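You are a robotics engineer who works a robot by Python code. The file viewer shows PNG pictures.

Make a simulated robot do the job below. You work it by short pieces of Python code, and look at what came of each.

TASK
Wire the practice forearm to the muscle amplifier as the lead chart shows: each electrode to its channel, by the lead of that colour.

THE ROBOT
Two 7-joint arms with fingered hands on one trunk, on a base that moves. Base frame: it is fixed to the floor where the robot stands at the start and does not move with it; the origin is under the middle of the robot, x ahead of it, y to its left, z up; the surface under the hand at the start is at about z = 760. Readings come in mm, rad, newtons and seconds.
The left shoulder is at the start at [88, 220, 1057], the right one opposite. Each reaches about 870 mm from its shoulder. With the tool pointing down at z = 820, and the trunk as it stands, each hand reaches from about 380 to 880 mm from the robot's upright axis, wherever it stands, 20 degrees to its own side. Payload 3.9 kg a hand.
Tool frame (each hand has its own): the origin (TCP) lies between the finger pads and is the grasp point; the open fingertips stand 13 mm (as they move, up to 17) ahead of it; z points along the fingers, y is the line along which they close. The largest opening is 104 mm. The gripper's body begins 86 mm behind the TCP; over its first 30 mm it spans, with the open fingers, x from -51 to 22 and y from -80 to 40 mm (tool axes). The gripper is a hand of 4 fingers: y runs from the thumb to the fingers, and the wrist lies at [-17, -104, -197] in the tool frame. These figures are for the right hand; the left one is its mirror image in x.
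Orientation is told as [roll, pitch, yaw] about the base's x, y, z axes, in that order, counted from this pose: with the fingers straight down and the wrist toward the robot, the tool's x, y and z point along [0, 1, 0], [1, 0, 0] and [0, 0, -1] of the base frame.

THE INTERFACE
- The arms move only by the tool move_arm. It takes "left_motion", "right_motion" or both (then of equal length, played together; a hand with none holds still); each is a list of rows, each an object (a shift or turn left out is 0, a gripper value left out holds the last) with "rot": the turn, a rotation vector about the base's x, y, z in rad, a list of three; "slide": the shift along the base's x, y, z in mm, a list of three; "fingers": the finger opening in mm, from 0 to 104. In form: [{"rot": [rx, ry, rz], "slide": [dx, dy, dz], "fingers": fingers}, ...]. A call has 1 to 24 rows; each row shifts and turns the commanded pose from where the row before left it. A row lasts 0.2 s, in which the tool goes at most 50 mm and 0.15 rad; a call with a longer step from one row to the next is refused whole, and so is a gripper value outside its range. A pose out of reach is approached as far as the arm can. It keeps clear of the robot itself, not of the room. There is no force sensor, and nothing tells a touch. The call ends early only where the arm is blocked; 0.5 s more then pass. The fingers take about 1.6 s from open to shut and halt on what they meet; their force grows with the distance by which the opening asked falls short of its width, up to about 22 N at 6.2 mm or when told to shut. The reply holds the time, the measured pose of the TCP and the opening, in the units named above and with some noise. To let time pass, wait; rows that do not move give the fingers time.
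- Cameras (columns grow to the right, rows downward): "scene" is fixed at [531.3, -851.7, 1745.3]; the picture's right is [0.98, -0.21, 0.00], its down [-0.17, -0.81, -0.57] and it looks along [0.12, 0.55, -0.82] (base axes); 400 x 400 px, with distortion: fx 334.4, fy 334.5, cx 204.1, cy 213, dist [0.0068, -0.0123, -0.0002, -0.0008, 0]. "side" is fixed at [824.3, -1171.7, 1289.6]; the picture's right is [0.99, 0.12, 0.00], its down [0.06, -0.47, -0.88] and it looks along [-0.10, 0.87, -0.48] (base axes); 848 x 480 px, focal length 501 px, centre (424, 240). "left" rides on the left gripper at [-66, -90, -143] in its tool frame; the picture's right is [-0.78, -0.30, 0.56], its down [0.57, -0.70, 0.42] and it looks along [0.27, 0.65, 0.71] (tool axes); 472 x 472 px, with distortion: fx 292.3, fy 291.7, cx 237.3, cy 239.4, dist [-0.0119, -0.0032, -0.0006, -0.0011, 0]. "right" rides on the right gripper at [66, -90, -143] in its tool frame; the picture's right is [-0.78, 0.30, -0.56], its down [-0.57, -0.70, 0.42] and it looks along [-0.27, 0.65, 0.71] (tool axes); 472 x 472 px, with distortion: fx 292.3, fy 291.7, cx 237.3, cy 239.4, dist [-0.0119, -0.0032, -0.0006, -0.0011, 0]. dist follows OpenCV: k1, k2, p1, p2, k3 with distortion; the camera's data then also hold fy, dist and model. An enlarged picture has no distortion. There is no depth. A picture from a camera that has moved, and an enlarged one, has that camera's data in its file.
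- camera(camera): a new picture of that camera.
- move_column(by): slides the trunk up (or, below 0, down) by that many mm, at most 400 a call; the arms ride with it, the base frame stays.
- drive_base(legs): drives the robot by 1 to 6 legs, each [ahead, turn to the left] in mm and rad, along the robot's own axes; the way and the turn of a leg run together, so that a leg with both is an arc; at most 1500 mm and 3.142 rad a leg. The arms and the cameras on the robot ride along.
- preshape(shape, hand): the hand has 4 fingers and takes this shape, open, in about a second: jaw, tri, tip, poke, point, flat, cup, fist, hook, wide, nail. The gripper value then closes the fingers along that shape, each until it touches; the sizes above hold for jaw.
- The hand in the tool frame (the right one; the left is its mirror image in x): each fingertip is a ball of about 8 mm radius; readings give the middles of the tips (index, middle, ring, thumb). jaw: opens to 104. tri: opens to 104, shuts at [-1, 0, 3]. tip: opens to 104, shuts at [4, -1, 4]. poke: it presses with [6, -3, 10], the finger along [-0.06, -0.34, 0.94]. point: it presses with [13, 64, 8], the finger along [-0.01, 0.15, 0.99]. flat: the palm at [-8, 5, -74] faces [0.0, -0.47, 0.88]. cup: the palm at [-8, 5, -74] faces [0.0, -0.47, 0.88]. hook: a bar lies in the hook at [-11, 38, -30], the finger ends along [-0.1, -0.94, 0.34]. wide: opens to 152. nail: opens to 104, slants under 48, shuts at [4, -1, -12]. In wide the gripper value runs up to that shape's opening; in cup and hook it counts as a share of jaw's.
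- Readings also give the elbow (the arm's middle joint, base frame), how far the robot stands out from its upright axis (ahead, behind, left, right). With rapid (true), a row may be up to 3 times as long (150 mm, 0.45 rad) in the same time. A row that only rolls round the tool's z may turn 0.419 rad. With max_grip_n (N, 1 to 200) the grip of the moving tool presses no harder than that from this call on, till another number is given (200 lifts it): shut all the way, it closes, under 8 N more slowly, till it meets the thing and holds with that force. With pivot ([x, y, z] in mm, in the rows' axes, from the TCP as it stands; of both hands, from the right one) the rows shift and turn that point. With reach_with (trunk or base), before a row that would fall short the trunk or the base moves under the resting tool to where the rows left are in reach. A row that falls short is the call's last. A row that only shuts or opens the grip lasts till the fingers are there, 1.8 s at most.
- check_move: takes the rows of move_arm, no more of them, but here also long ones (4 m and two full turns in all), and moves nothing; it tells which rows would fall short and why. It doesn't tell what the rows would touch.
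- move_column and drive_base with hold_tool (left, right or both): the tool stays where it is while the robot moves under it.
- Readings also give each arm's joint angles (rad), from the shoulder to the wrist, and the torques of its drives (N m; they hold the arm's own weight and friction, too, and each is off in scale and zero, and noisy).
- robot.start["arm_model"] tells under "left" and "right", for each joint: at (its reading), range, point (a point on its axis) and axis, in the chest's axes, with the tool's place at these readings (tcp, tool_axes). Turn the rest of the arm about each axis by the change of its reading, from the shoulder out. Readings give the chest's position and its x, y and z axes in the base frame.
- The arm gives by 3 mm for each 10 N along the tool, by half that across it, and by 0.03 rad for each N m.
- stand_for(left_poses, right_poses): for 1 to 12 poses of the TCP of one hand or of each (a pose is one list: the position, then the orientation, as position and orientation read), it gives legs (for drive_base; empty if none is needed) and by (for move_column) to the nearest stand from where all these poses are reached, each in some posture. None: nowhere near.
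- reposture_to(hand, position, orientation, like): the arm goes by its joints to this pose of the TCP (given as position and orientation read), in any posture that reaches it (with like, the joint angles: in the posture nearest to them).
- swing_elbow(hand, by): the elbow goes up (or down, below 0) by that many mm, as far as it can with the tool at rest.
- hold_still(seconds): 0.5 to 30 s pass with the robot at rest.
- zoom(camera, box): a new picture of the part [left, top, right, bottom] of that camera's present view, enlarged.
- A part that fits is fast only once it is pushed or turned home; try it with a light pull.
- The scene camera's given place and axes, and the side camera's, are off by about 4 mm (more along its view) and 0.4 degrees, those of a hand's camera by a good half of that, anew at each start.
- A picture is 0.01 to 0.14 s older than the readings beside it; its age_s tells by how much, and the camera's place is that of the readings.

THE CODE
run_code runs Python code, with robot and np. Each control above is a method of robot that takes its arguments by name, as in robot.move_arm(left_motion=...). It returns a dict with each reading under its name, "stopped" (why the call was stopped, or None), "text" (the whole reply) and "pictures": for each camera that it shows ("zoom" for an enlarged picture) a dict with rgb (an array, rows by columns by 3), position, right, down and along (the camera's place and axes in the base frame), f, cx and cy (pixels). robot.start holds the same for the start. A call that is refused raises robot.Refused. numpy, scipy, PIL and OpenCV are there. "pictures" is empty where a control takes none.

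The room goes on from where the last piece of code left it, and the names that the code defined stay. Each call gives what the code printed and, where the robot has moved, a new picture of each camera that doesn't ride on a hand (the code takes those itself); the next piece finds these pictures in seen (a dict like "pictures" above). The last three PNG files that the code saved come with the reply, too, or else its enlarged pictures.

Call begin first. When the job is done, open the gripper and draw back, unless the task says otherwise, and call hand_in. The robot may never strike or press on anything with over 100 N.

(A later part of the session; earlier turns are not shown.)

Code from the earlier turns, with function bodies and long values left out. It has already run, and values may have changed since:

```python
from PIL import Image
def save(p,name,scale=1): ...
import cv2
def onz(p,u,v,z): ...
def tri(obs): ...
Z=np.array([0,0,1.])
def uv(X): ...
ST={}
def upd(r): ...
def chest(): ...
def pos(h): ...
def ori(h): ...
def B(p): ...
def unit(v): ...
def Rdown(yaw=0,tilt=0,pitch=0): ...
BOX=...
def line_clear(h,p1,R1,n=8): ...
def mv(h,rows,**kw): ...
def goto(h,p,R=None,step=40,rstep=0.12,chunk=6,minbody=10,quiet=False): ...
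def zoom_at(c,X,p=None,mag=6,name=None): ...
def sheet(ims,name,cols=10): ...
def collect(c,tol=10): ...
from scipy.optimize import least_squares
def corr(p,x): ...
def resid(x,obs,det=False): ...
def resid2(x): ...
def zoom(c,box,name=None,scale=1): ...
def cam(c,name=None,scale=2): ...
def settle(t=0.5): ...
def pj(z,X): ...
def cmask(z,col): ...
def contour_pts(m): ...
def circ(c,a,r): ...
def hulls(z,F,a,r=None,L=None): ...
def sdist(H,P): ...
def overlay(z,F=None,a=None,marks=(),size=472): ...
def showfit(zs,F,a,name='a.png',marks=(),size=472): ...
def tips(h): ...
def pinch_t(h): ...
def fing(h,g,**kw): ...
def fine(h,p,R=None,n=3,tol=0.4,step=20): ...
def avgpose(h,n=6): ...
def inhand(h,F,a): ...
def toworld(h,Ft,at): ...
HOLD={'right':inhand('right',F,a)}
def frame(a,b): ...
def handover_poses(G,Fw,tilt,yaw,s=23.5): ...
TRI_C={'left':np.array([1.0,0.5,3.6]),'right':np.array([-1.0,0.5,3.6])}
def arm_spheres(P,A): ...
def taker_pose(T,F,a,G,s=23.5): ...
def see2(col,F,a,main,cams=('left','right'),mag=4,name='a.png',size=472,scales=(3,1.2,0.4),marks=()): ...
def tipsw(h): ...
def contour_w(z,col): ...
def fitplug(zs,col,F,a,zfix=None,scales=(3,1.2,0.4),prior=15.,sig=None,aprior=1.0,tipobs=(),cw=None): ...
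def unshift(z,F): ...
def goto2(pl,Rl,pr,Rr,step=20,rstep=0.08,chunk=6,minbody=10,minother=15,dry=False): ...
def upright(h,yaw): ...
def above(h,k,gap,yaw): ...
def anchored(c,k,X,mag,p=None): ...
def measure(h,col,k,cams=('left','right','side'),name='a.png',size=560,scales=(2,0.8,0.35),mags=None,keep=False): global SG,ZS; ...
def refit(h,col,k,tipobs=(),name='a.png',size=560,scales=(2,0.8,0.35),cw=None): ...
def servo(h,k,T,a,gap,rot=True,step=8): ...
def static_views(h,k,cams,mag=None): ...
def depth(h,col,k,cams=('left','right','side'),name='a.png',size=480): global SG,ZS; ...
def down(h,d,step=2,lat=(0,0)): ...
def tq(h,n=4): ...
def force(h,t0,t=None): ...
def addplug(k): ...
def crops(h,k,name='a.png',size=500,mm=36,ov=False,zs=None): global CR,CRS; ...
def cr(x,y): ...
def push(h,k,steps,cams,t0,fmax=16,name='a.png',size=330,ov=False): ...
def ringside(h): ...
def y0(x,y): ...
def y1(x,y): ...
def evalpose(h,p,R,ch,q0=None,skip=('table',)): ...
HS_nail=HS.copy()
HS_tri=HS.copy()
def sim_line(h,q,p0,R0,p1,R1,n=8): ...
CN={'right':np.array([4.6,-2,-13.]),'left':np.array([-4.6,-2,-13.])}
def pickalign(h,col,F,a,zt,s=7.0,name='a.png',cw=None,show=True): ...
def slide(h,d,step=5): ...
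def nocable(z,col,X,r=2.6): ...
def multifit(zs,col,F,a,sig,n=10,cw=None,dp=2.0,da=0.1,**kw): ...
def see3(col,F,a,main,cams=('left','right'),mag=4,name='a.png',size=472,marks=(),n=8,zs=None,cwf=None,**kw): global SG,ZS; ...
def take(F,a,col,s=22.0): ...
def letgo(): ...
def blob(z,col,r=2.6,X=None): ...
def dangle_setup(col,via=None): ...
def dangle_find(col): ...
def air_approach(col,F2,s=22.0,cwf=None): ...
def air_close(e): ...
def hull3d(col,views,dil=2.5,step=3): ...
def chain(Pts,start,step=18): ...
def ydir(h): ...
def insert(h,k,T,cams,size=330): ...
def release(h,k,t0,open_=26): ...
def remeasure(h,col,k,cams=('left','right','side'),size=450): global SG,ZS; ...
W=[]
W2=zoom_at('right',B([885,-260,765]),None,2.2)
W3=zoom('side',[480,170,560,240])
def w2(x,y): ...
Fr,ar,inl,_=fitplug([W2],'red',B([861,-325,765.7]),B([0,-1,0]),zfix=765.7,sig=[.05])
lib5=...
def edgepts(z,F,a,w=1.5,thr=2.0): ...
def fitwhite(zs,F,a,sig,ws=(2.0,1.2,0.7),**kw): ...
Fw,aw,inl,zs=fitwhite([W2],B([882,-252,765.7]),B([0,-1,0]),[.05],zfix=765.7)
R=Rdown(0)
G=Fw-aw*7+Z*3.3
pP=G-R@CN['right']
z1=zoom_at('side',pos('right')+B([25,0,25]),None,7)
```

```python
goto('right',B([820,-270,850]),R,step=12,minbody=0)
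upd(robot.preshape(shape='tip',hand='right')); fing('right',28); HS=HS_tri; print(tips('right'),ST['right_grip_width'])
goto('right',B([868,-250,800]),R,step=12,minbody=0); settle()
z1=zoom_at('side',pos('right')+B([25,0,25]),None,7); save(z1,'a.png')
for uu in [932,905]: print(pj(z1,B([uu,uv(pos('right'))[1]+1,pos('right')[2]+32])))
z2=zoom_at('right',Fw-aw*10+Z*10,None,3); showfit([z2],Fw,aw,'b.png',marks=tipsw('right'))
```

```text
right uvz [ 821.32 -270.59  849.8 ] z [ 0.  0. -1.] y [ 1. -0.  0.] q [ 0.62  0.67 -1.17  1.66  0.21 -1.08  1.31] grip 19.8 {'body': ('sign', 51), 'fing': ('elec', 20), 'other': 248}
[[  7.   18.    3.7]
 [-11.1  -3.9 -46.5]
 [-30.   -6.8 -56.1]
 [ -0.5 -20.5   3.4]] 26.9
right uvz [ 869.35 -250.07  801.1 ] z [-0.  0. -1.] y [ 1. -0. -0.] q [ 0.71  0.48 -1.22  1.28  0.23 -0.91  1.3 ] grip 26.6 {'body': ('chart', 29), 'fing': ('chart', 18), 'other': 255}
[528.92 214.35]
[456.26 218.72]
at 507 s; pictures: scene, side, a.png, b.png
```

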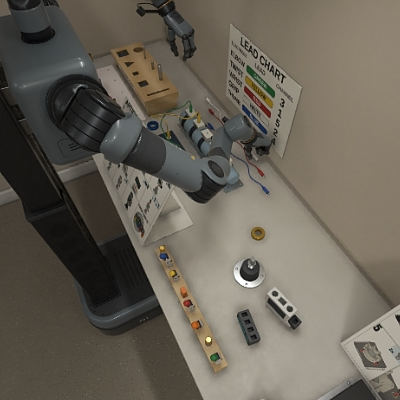

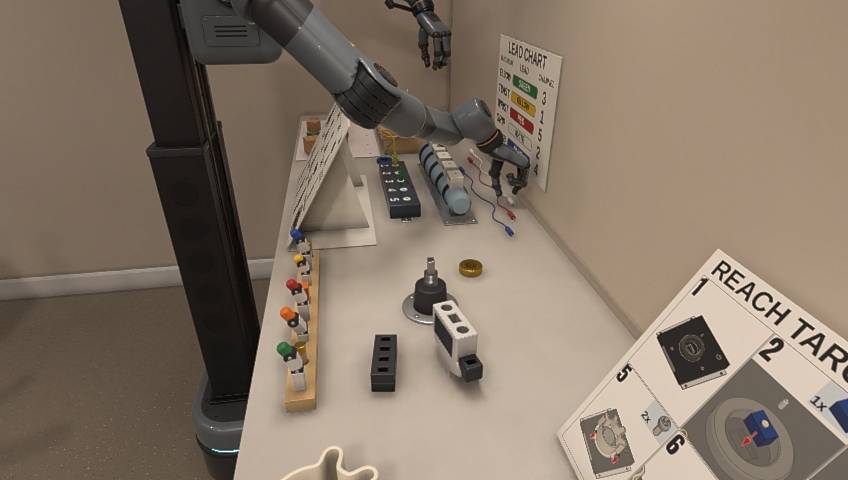

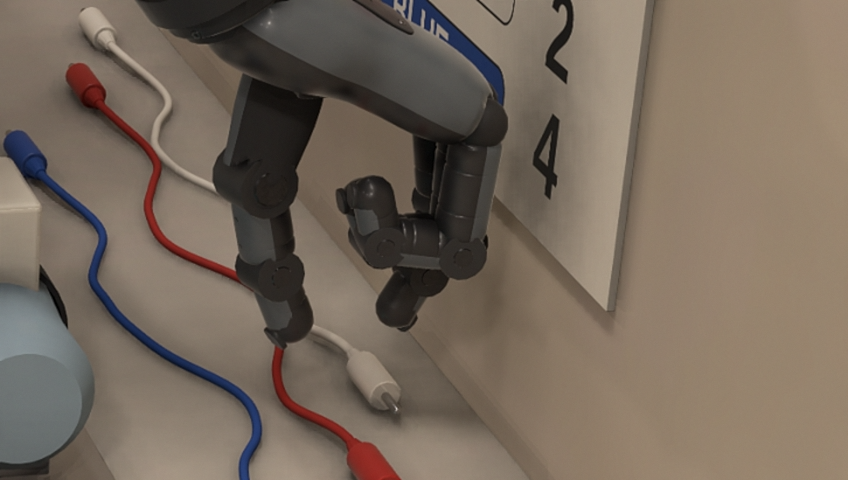

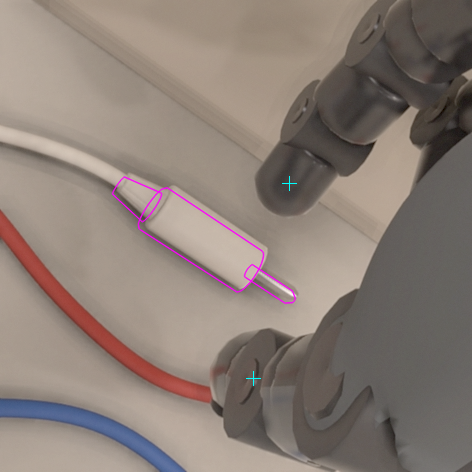

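```python
r=upd(robot.swing_elbow(hand='right',by=35)); R=Rdown(-10); ct=np.array([3.7,-1,3.5])
G=Fw-aw*13; pP=G-R@ct; pP[2]=790; evalpose('right',pP-Z*19,R,chest())
goto('right',pP,R,step=8,minbody=0); settle()
z2=zoom_at('right',Fw-aw*12,None,4); Fw,aw,inl,zs=fitwhite([z2],Fw,aw,[.05],zfix=765.7); print(uv(Fw),uv(aw),inl)
d=(Fw-aw*13)-(pos('right')+ori('right')@ct); d[2]=0; print(uv(d)); slide('right',d)
down('right',pos('right')[2]-775,4); t0=np.array(ST['right_joint torques'])
for i in range(4):
    down('right',1.5); f=force('right',t0); print(uv(pos('right')),f)
    if f[2]>2: break
v0=zoom_at('right',Fw-aw*12,None,4)
fing('right',0,max_grip_n=5); settle(); print(ST['right_grip_width'],tips('right')[[0,3]].ravel())
mv('right',[{'slide':[0,0,6]}]*3); settle(); v1=zoom_at('right',Fw-aw*12+Z*15,None,4); v2=zoom_at('side',Fw+Z*20,None,9)
print(ST['right_grip_width']); showfit([v0,v1,v2],None,None)
```

```text
True [ 0.85  0.38 -1.45  1.06  0.3  -0.89  1.6 ] 0.78 [(5, 'wall', 1), (9, 'chart', 0), (30, 'elec', 24), (45, 'sign', 26)]
right uvz [ 882.08 -242.83  790.7 ] z [-0.  0. -1.] y [ 0.98 -0.17 -0.  ] q [ 0.86  0.42 -1.43  1.16  0.31 -0.95  1.58] grip 26.6 {'body': ('chart', 17), 'fing': ('chart', 3), 'other': 242}
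[ 884.39 -253.17  765.94] [ 0.02 -1.   -0.  ] [228]
[ 2.44 -0.85  0.  ]
[ 884.08 -243.83  773.  ] [ 0.01 -0.38  0.08]
[ 884.32 -243.69  772.5 ] [ 0.25 -0.6   3.11]
6.8 [  7.9   7.9   4.7  -0.4 -14.8   3.6]
4.5
at 517 s; pictures: scene, side, a.png
```

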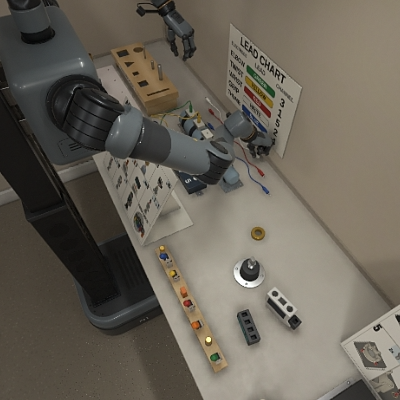

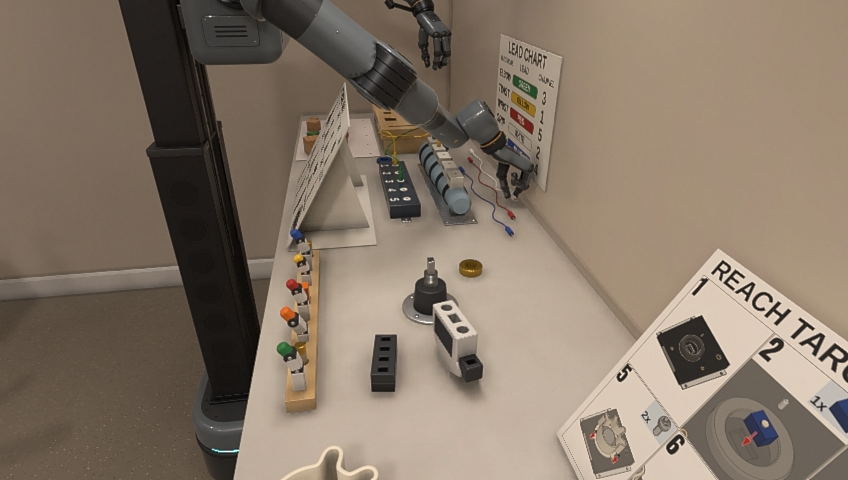

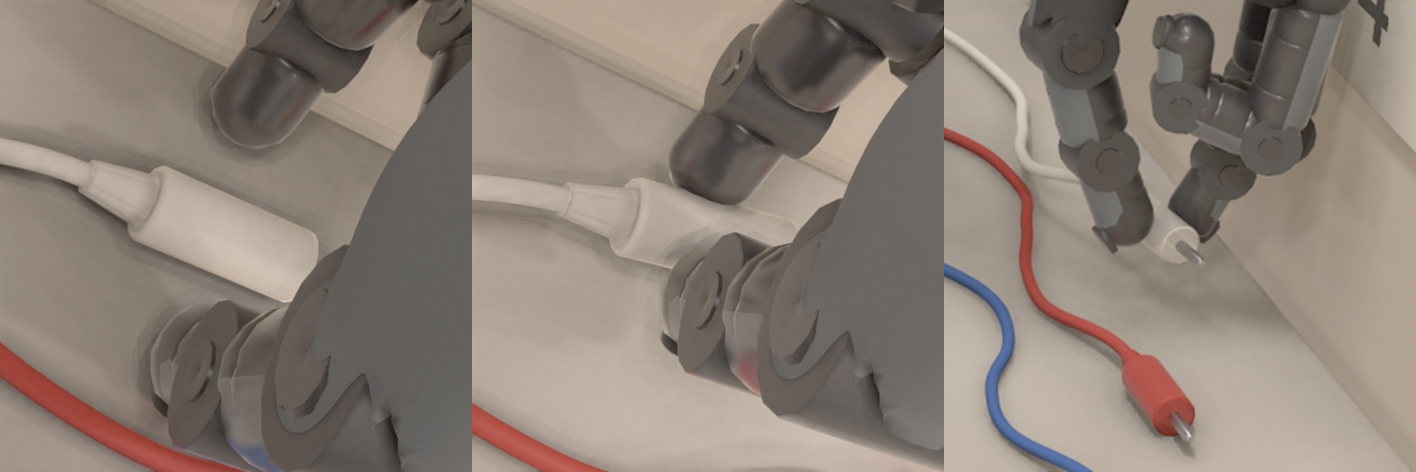

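```python
ok=goto('right',B([880,-440,790]),R,step=25,chunk=12,minbody=0,quiet=True); print(ST['right_grip_width'])
ok=ok and goto('right',B([845,-490,780]),R,step=20,minbody=0,quiet=True); print(ST['right_grip_width'])
down('right',pos('right')[2]-773,3); fing('right',28); settle()
goto('right',pos('right')+B([-15,0,60]),step=15,minbody=0,quiet=True); goto('right',B([820,-510,850]),Rdown(-15),quiet=True)
upd(robot.preshape(shape='nail',hand='right')); fing('right',22); HS=HS_nail; settle()
P1=cam('right','a.png',1.5); zoom('side',[440,130,600,290],'b.png')
```

```text
5.6
5.6
at 530 s; pictures: scene, side, a.png, b.png
```

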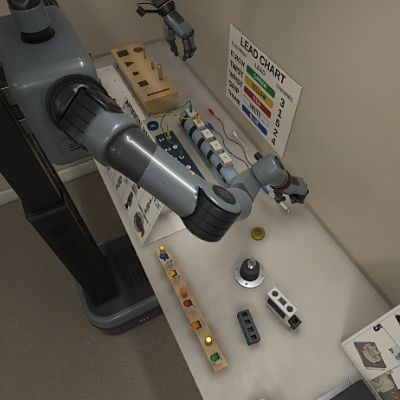

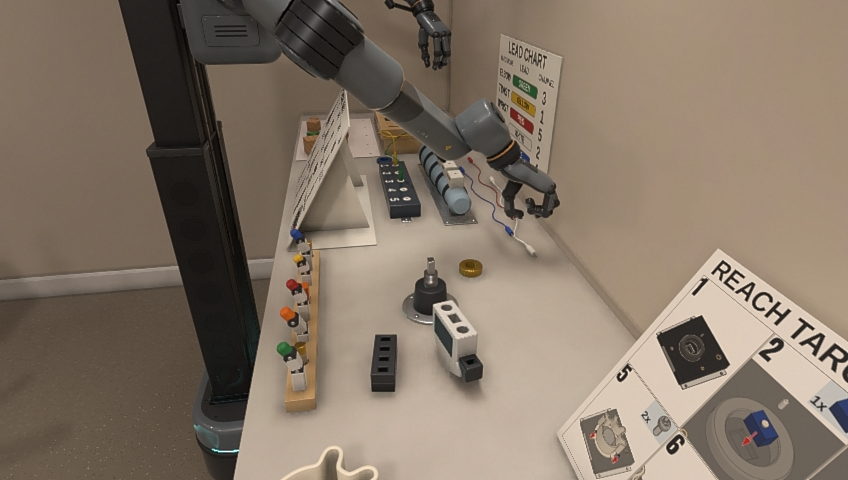

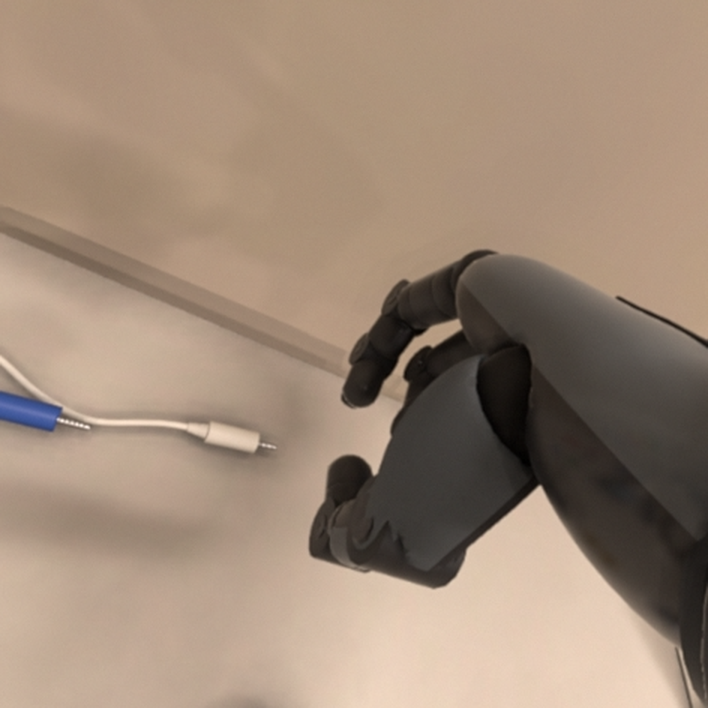

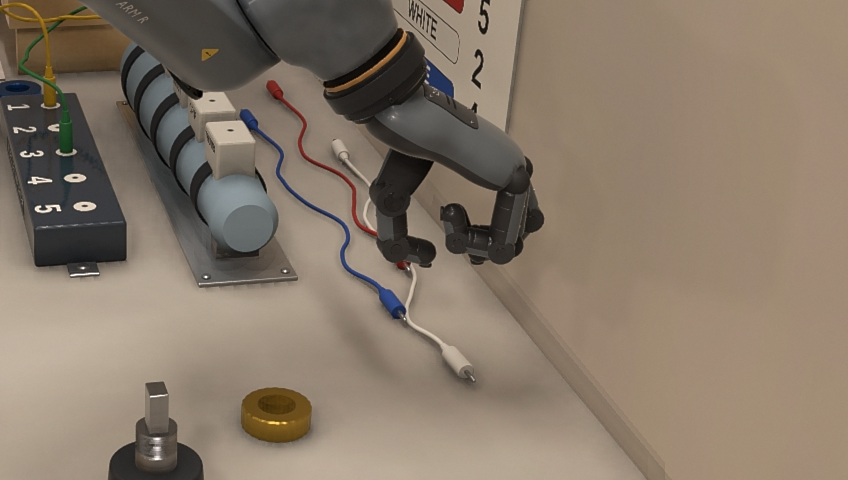

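```python
Fw=onz(P1,259/1.5,443/1.5,765.7); aw=unit(Fw-onz(P1,189/1.5,427/1.5,765.7)); print(uv(Fw),uv(aw))
z1=zoom_at('right',Fw-aw*12,None,5); Fw,aw,inl,zs=fitwhite([z1],Fw,aw,[.05],zfix=765.7); print(uv(Fw),uv(aw),inl)
yawp=np.degrees(np.arctan2(uv(aw)[0],-uv(aw)[1])); R=Rdown(yawp-13); print(yawp)
pP=Fw-aw*7.5+Z*3.3-R@CN['right']; evalpose('right',pP,R,chest())
goto('right',pP+Z*18,R,step=12); settle()
lib5+=r'''
def pickalignw(h,F,a,zt,s=7.5):
    z1=zoom_at(h,F-a*12,None,4); F,a,inl,zs=fitwhite([z1],F,a,[.05],zfix=765.7)
    d=(F-a*s)-(pos(h)+ori(h)@CN[h]); d[2]=zt-pos(h)[2]; print('plug',uv(F),uv(a),inl,'move',uv(d)); showfit(zs,F,a,'a.png',marks=tipsw(h)); return F,a,d
'''
exec(lib5)
Fw,aw,d=pickalignw('right',Fw,aw,761); slide('right',d); Fw,aw,d=pickalignw('right',Fw,aw,755.3)
```

```text
[ 846.52 -502.06  765.7 ] [ 0.08 -1.    0.  ]
[ 846.08 -499.72  765.78] [ 0.08 -1.   -0.01] [277]
4.876038068902188
True [ 0.65  0.93 -1.4   1.29  0.26 -0.52  1.51] 1.17 [(28, 'wall', 1), (77, 'ring', 11), (97, 'forearm', 21), (103, 'spindle', 24)]
right uvz [ 846.89 -495.86  773.8 ] z [ 0. -0. -1.] y [ 0.99 -0.14  0.  ] q [ 0.67  0.98 -1.39  1.37  0.29 -0.56  1.5 ] grip 22.4 {'body': ('wall', 56), 'fing': ('table', 17), 'other': 420}
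plug [ 847.34 -501.11  765.71] [ 0.07 -1.    0.  ] [159] move [  1.37  -2.53 -13.  ]
plug [ 847.87 -501.37  765.91] [ 0.11 -0.99 -0.01] [207] move [ 0.89  0.63 -5.6 ]
at 534 s; pictures: scene, side, a.png
```

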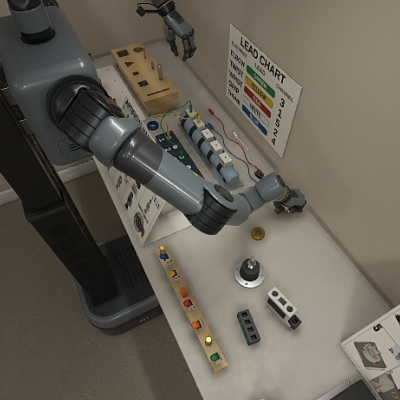

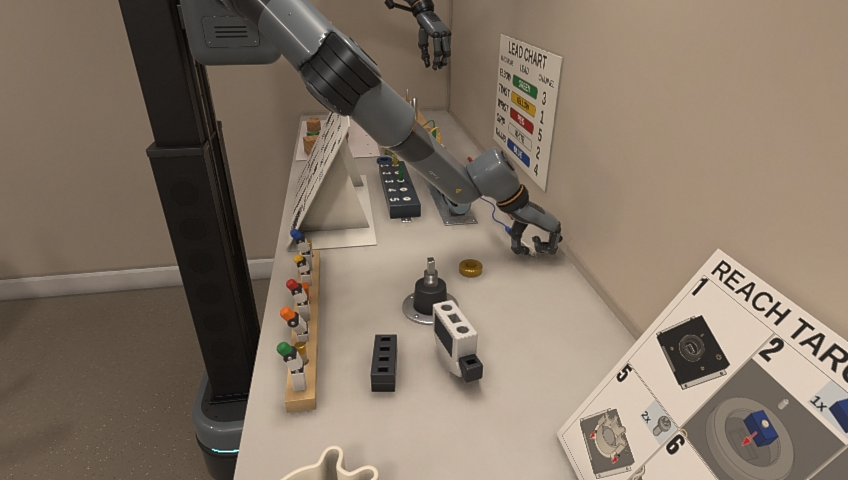

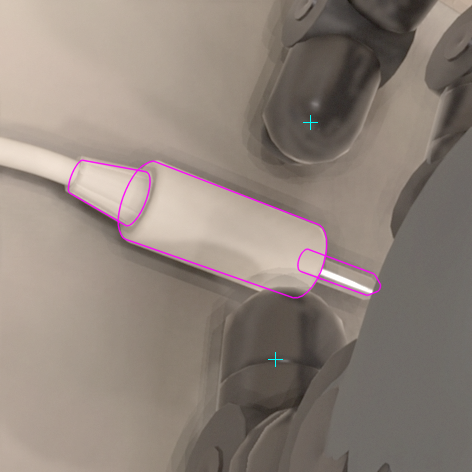

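```python
slide('right',d*[1,1,0]); slide('right',d*[0,0,1],2); print(uv(pos('right')))
fing('right',0,max_grip_n=5); settle(); print(ST['right_grip_width'],tips('right')[[0,3]].ravel())
mv('right',[{'slide':[0,0,8]}]*4); settle()
HOLD['right']=(np.array([-3.0,0,-9.5]),unit([-0.94,0.33,-0.04]))
v0=zoom_at('right',toworld('right',*HOLD['right'])[0],None,4); o0=overlay(v0,*toworld('right',*HOLD['right']))
ims=[]
for p in [[852,-470,860],[850,-390,980],[850,-290,1080]]:
    goto('right',B(p),Rdown(0),step=15,quiet=True); ims.append(zoom('side',[430,100,570,280])['rgb'][:,200:650])
upd(robot.move_column(by=50)); goto('right',B([845,-270,1195]),Rdown(10),step=12); settle(1); ims.append(zoom('side',[430,100,570,280])['rgb'][:,200:650])
Image.fromarray(np.hstack(ims)).save('b.png')
F,a=toworld('right',*HOLD['right']); v1=zoom_at('right',F,None,4); Image.fromarray(np.hstack([o0,overlay(v1,F,a)])).save('a.png')
```

```text
[ 848.35 -499.41  755.8 ]
8.6 [  7.7   8.1 -11.5  -0.2 -15.1 -14.1]
right uvz [ 843.16 -268.18 1194.7 ] z [ 0. -0. -1.] y [0.98 0.17 0.  ] q [ 1.33  1.1  -1.22  2.04  1.02 -1.22  1.15] grip 6.3 {'body': ('wall', 55), 'fing': ('wall', 35), 'other': 310}
at 553 s; pictures: scene, side, b.png, a.png
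```

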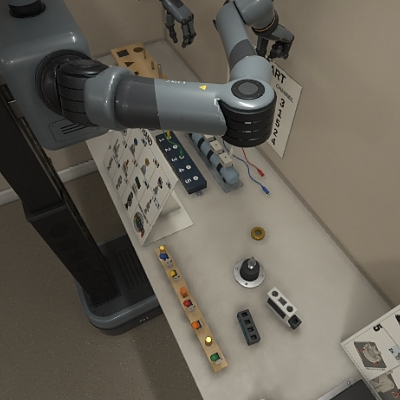

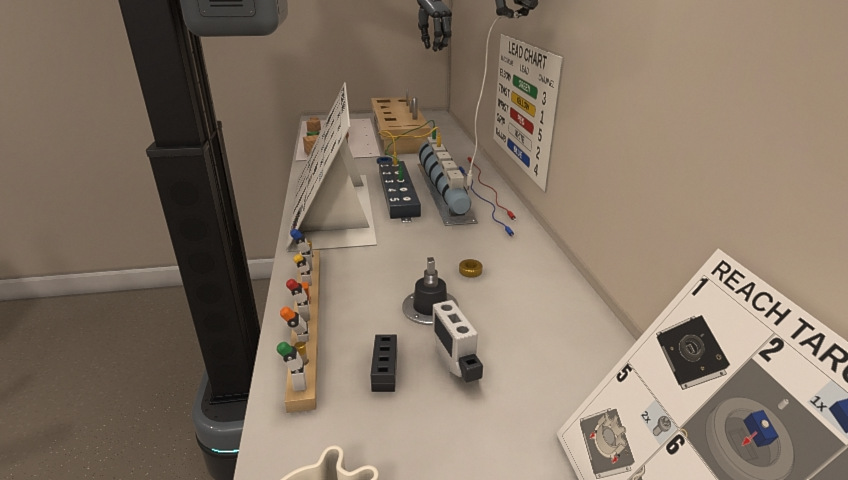

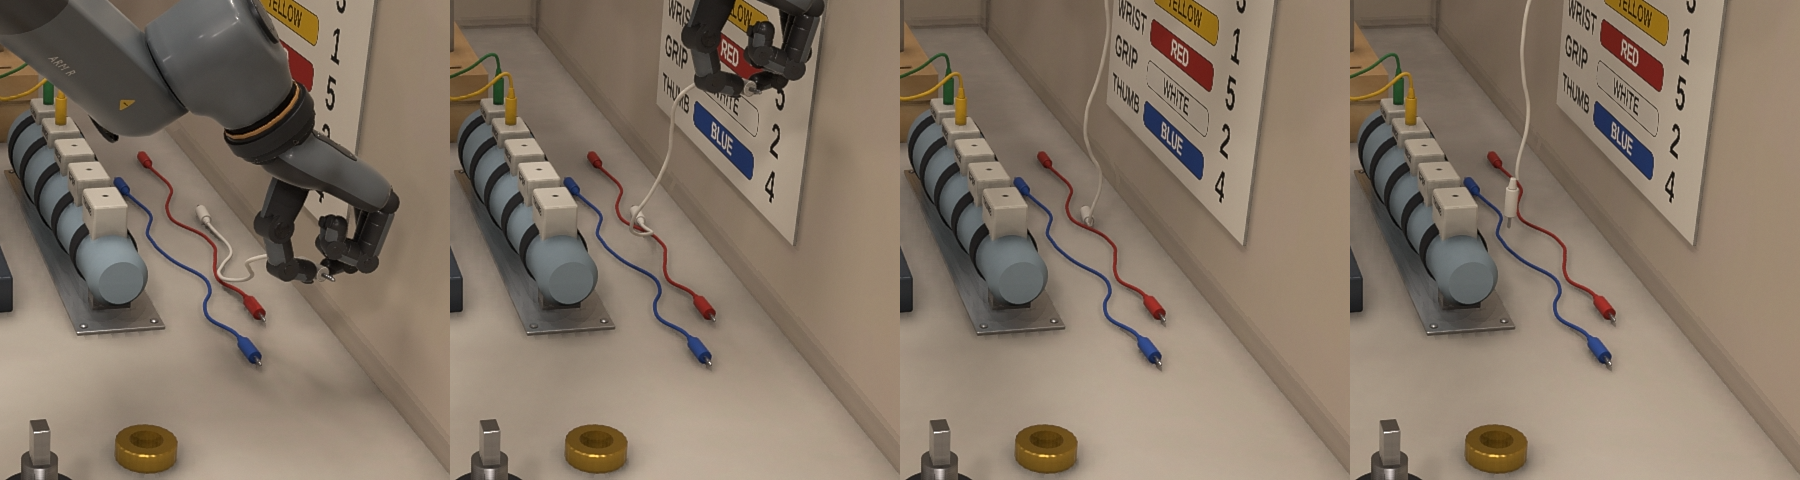

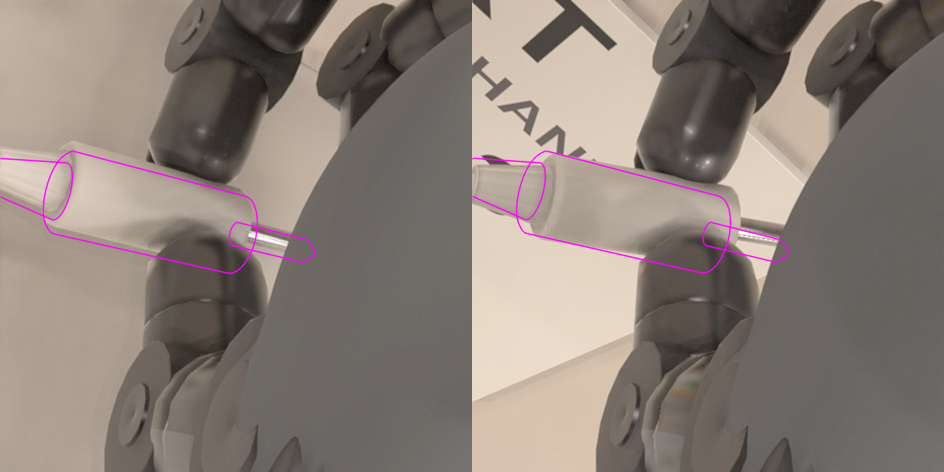

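```python
HOLD['right']=(np.array([-3.3,0.3,-8.7]),unit([-0.92,0.38,-0.06]))
HO=(B([760,-390,1060]),35,-80); (pG,RG),(pT,RT)=handover_poses('right',*HO)
ok=goto('right',B([820,-470,1190]),Rdown(20),step=15,quiet=True) and goto('right',B([770,-460,1110]),Rdown(45),step=12,quiet=True)
print(line_clear('right',pG,RG)); ok=ok and goto('right',pG,RG,step=15,rstep=0.08)
pA=pT+RT@np.array([90,0,-50])
ok=ok and goto('left',B([730,-100,1180]),Rdown(-60,20),quiet=True) and goto('left',pA,RT); settle(0.3)
F,a=toworld('right',*HOLD['right']); ZS=[zoom_at(c,F-a*10,None,4) for c in ('right','left')]
F,a,inl,zs=fitwhite(ZS,F,a,[.1,1.2]); print(inl,inhand('right',F,a),zs[1]['off']); showfit(zs,F,a,size=520)
```

```text
{'ok': True, 'mg': 0.01, 'body': ('spindle', 78), 'fing': ('wall', 102), 'other': 424}
right uvz [ 757.36 -382.48 1064.9 ] z [-0.21  0.98  0.05] y [0.96 0.19 0.22] q [ 0.11  0.73 -0.12  1.43  2.54 -1.14 -0.31] grip 5.8 {'body': ('spindle', 80), 'fing': ('wall', 114), 'other': 418}
left uvz [ 789.13 -386.4  1171.8 ] z [ 0.57  0.1  -0.82] y [ 0.18 -0.98 -0.  ] q [ 1.28  0.34 -1.21  1.75  0.62 -1.13  0.15] grip 25.3 {'body': ('wall', 150), 'fing': ('wall', 124), 'other': 143}
Traceback (most recent call last):
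  File "code92", line 7, in <module>
    ok=ok and goto('left',B([730,-100,1180]),Rdown(-60,20),quiet=True) and goto('left',pA,RT); settle(0.3)
                                                                                               ~~~~~~^^^^^
Refused: 0.3 is not a number from 0.5 to 30
at 576 s; pictures: scene, side
```

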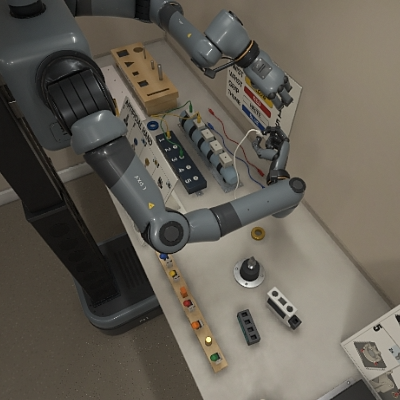

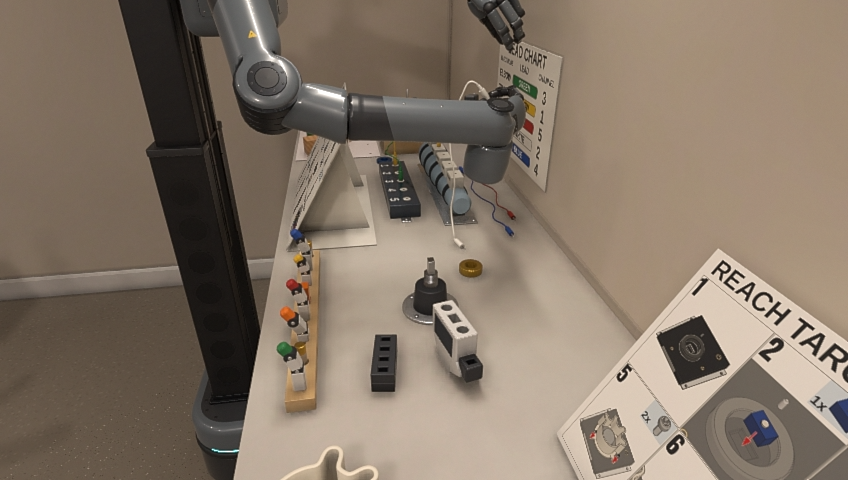

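```python
fing('left',29); settle()
F,a=toworld('right',*HOLD['right']); ZS=[zoom_at(c,F-a*10,None,4) for c in ('right','left')]
F,a,inl,zs=fitwhite(ZS,F,a,[.1,1.2],aprior=0.1); print(inl,inhand('right',F,a),zs[1]['off']); showfit(zs,F,a,'b.png',size=472)
F,a=toworld('right',*HOLD['right']); pT,RT=taker_pose('left',F,a,'right')
goto('left',pT+RT@np.array([30,0,-45]),RT,step=20,quiet=True); goto('left',pT+RT@np.array([8,0,-26]),RT,step=10,quiet=True); settle()
ZS=[zoom_at(c,F-a*10,None,4) for c in ('left','right')]
F,a,inl,zs=fitwhite(ZS,F,a,[.1,1.2],aprior=0.1); print(inl,inhand('left',F,a),inhand('right',F,a),zs[1]['off']); showfit(zs,F,a,'a.png',size=600)
```

```text
[123, 97] (array([-4.77,  0.52, -8.78]), array([-0.93,  0.35, -0.1 ])) [1.94 0.41]
[111, 147] (array([-6.08, -0.5 , 50.19]), array([ 0.01, -0.03,  1.  ])) (array([-1.73, -0.69, -6.56]), array([-0.92,  0.4 , -0.03])) [ 2.18 -0.68]
at 580 s; pictures: scene, side, b.png, a.png
```

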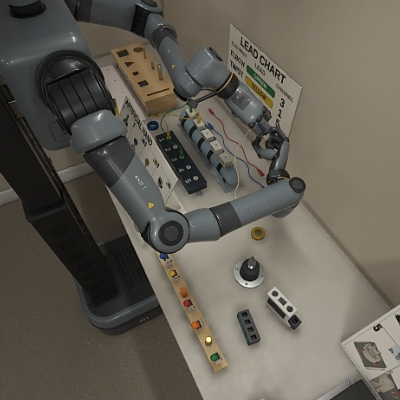

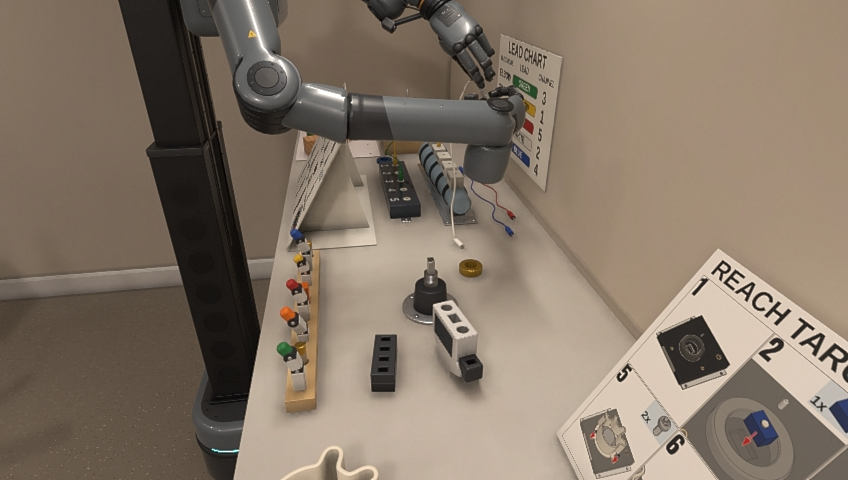

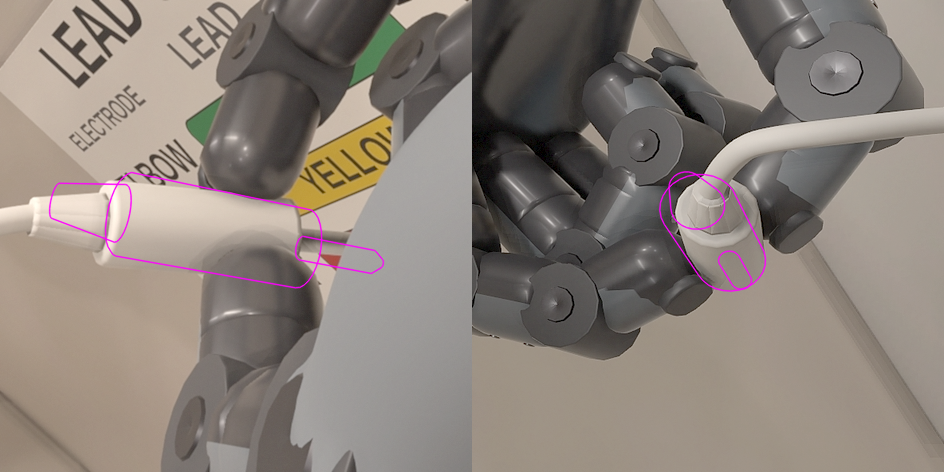

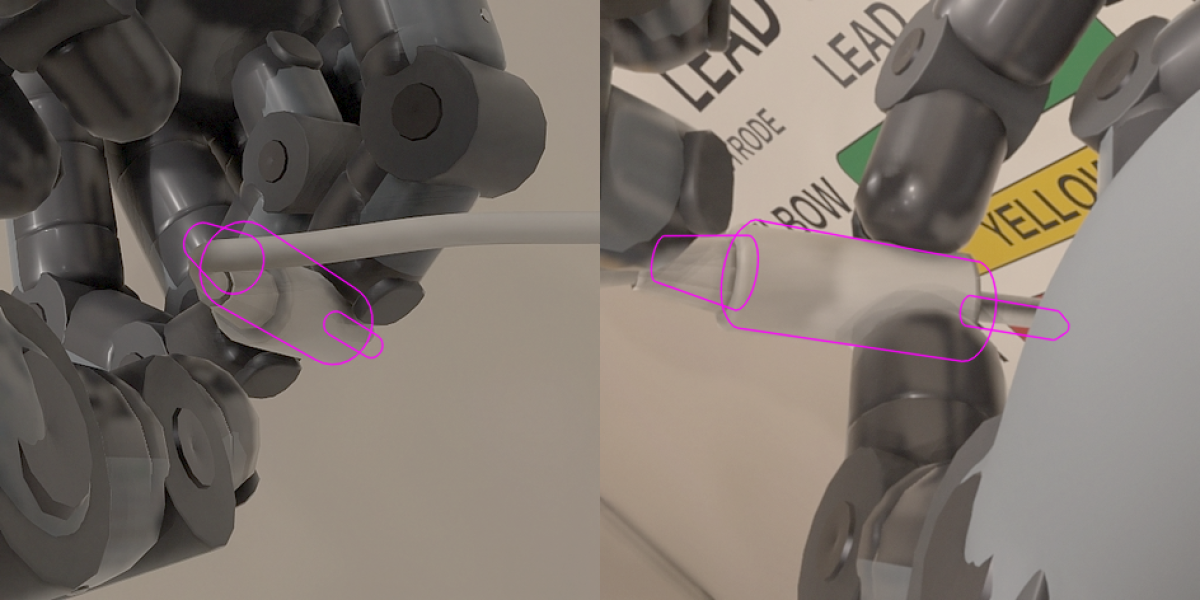

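```python
lib5+=r'''
KS={'tail':-38.3,'rear':-29.,'front':0.,'tip':12.25}
def keyfit(zs,obs,F,a,sig,aprior=0.3):
    "obs: (view,key,u,v) in zoom pixels"
    n=len(zs); S=[np.linalg.norm(F-z['position'])/z['f'] for z in zs]; a0=unit(a)
    def g(x):
        FF=F+x[:3]; aa=unit(a0+x[3:6]); of=x[6:].reshape(n,2)
        return np.concatenate([((pj(zs[i],FF+aa*KS[k])-[u,v])*S[i]+of[i])/(0.2 if k=='tip' else 0.4) for i,k,u,v in obs]+[x[:3]/15,x[3:6]/aprior,(of/np.array(sig)[:,None]).ravel()])
    s=least_squares(g,np.zeros(6+2*n)); x=s.x; print('key resid',np.round(s.fun[:2*len(obs)]*0.4,1))
    return F+x[:3],unit(a0+x[3:6]),[dict(z,cx=z['cx']+d[0]/s_,cy=z['cy']+d[1]/s_,off=d) for z,d,s_ in zip(zs,x[6:].reshape(n,2),S)]
def dsp(k,x,y,size):
    i=int(x//size); return (i,k,(x-i*size)*472/size,y*472/size)
'''
exec(lib5)
obs=[dsp('tail',216,286,600),dsp('rear',246,302,600),dsp('front',343,325,600),dsp('tail',638,278,600),dsp('rear',738,281,600),dsp('front',963,306,600)]
F,a,zs=keyfit(ZS,obs,F,a,[.1,1.2]); print(inhand('left',F,a),inhand('right',F,a),zs[1]['off']); showfit(zs,F,a,'a.png',size=600)
```

```text
key resid [ 0.2  0.2  0.6 -0.5 -0.9  0.4  0.8 -0.7 -1.2  0.1  0.4  0.7]
(array([-5.61, -0.49, 52.03]), array([-0.  ,  0.12,  0.99])) (array([-3.24,  0.45, -6.69]), array([-0.91,  0.38, -0.18])) [ 0.4  -0.32]
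at 580 s; pictures: a.png
```

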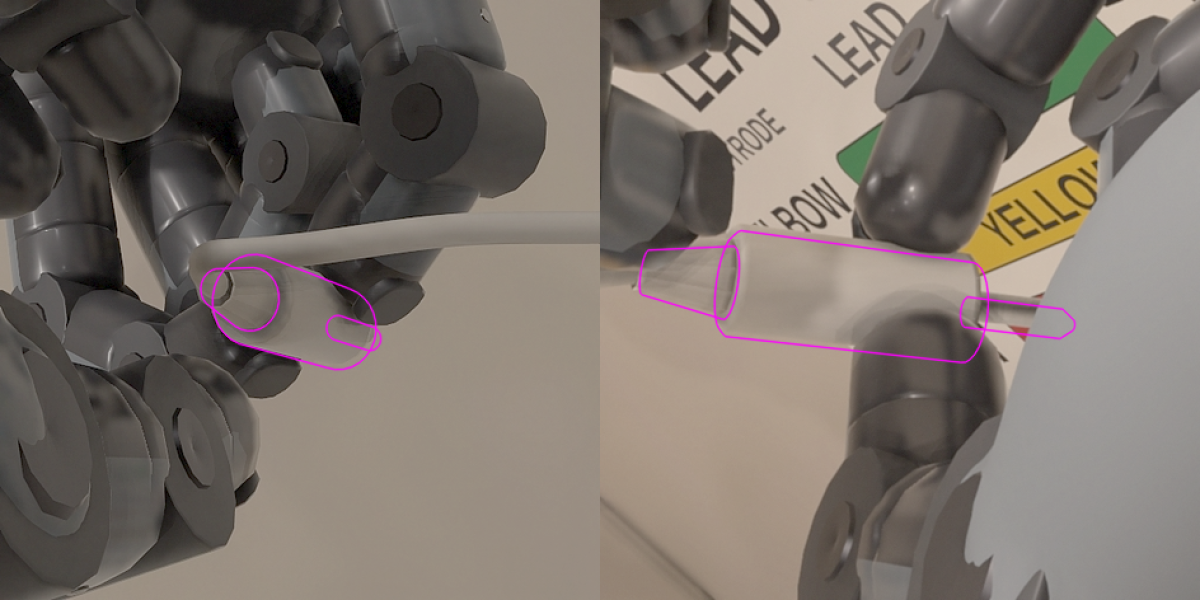

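```python
if take(F-a*0.4,a,'white'):
    letgo(); fing('left',0,max_grip_n=14); settle()
    HOLD['left']=(np.array([1.5,-1.5,26.]),unit([0.01,-0.08,1])); F,a=toworld('left',*HOLD['left'])
    ZS=[zoom_at(c,F-a*10,None,8 if c=='side' else 4) for c in ('left','right','side')]; showfit(ZS,F,a)
```

```text
left grip 2.2 [ -6.7   6.9   4.5  11.4   7.6   4.3   0.3 -13.3   2. ]
left grip 2.1 [ -7.2   7.5   3.9  10.5   7.4   2.8   0.3 -13.3   2. ]
at 589 s; pictures: scene, side, b.png, a.png
```

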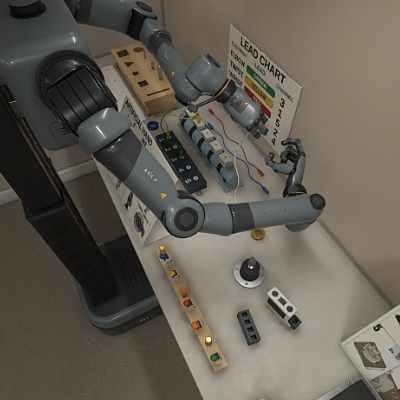

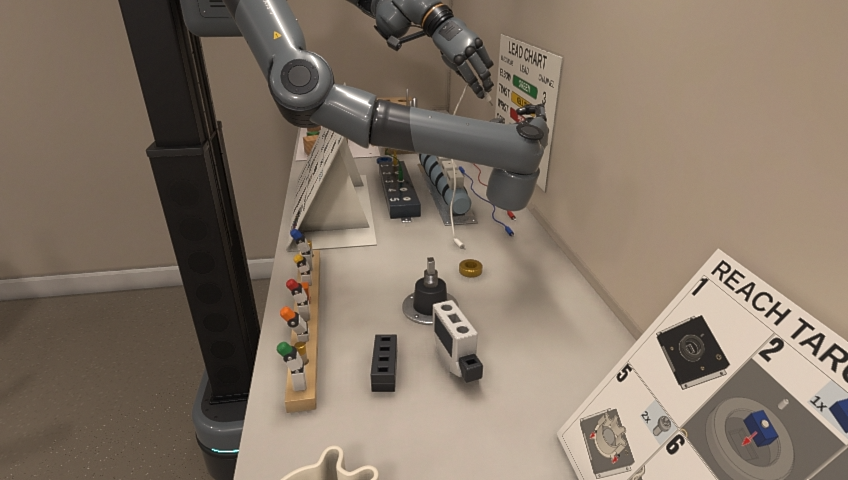

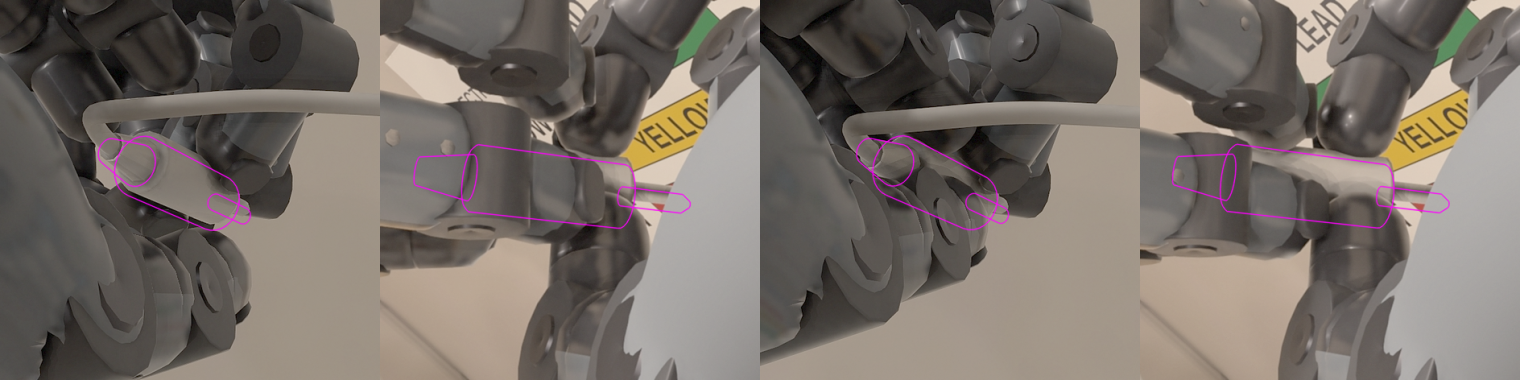

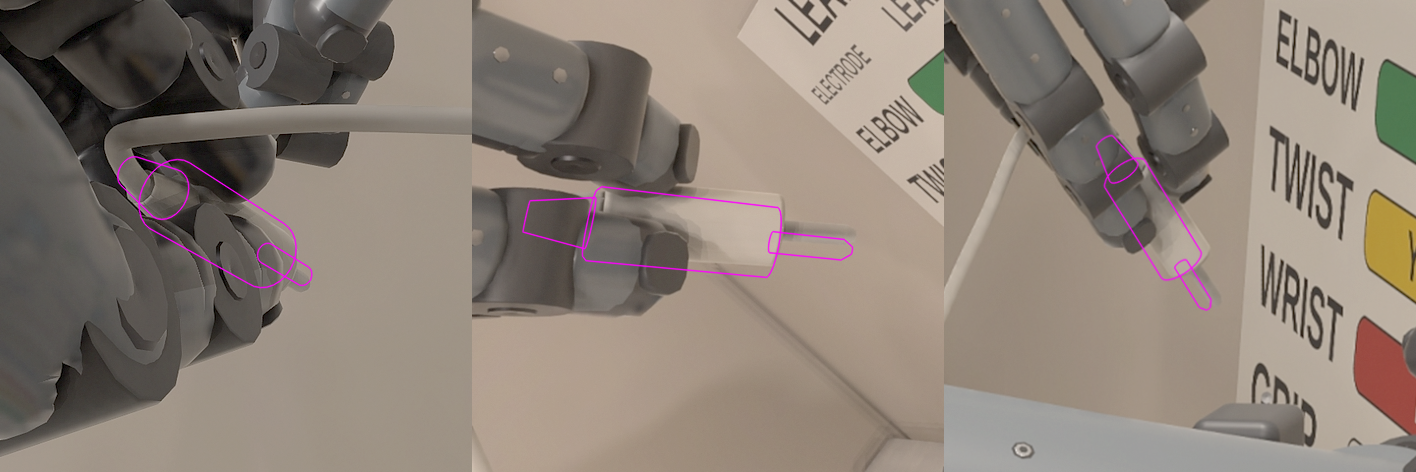

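```python
HOLD['left']=(np.array([2.8,-2,26.]),unit([0.05,-0.07,1])); HS=HS_tri
dangle_setup('white',via=[745,-400,1130])
F2,a2=B([750,-402,855]),-Z; ZS=[zoom_at('right',F2+Z*12,None,4),zoom_at('left',F2+Z*12,None,6)]; showfit(ZS,F2,a2,size=550)
```

```text
right uvz [ 749.26 -499.26  880.8 ] z [-0.07  0.25 -0.96] y [ 0.97  0.26 -0.01] q [-0.01  0.95 -0.39  1.76  1.09 -0.7   0.09] grip 33.6 {'body': ('spindle', 128), 'fing': ('ring', 94), 'other': 179}
at 610 s; pictures: scene, side, a.png
```

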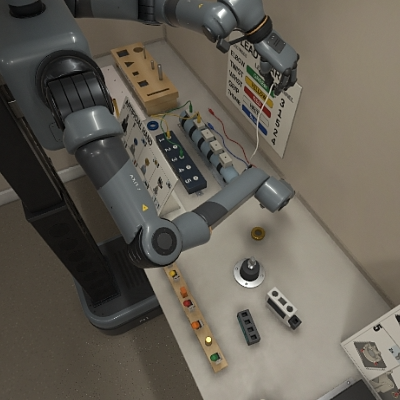

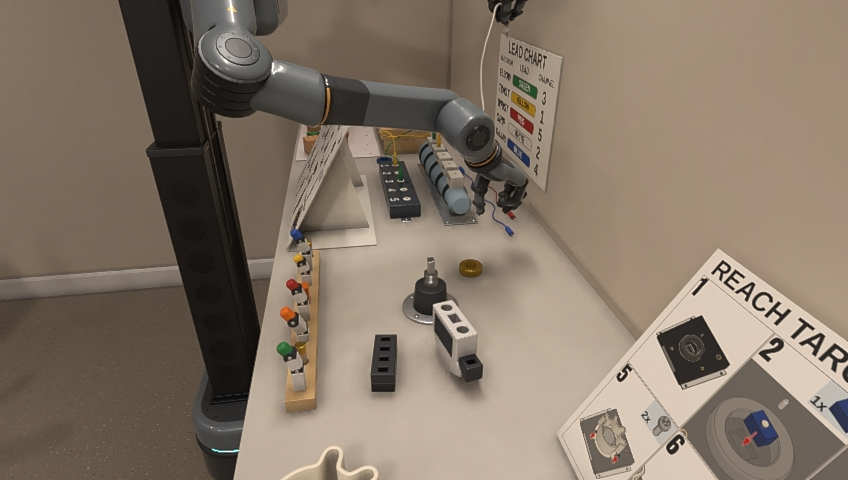

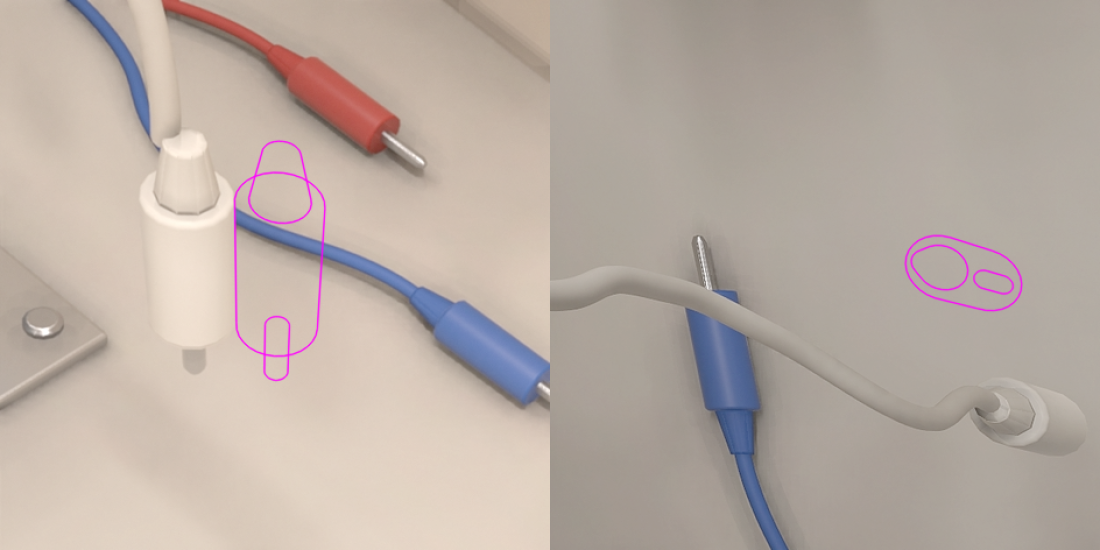

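```python
obs=[dsp(*o,550) for o in [('tail',183,143),('rear',187,196),('front',193,314),('tip',195,361),('tail',992,405),('rear',1010,411),('front',1056,424)]]
F2,a2,zs=keyfit(ZS,obs,F2,a2,[.1,2.0],aprior=0.03); print(uv(F2),uv(a2),zs[1]['off'])
Rr=Rdown(15,13); s=21.5; pG=F2+Z*s-Rr@TRI_C['right']; side=unit(Rr[:,0]*[1,1,0])
goto('right',pG-side*30,Rr,step=20,quiet=True); goto('right',pG,Rr,step=8,quiet=True); settle(1.5)
ZS=[zoom_at('right',F2+Z*12,None,4),zoom_at('side',F2+Z*12,None,10)]; ZS[1]=dict(ZS[1],rgb=ZS[1]['rgb'][4:476,188:660],cx=ZS[1]['cx']-188,cy=ZS[1]['cy']-4)
Image.fromarray(np.hstack([overlay(z,size=550) for z in ZS])).save('a.png'); showfit(ZS,F2,-Z,'b.png',size=300)
```

```text
key resid [ 0.6  1.1  0.2 -0.3 -0.2  0.2 -0.7 -0.6  0.5  1.1 -0.2  0.1 -0.5 -1.6]
[ 749.14 -384.43  840.71] [-0.02 -0.01 -1.  ] [ 6.29 10.07]
at 618 s; pictures: scene, side, a.png, b.png
```

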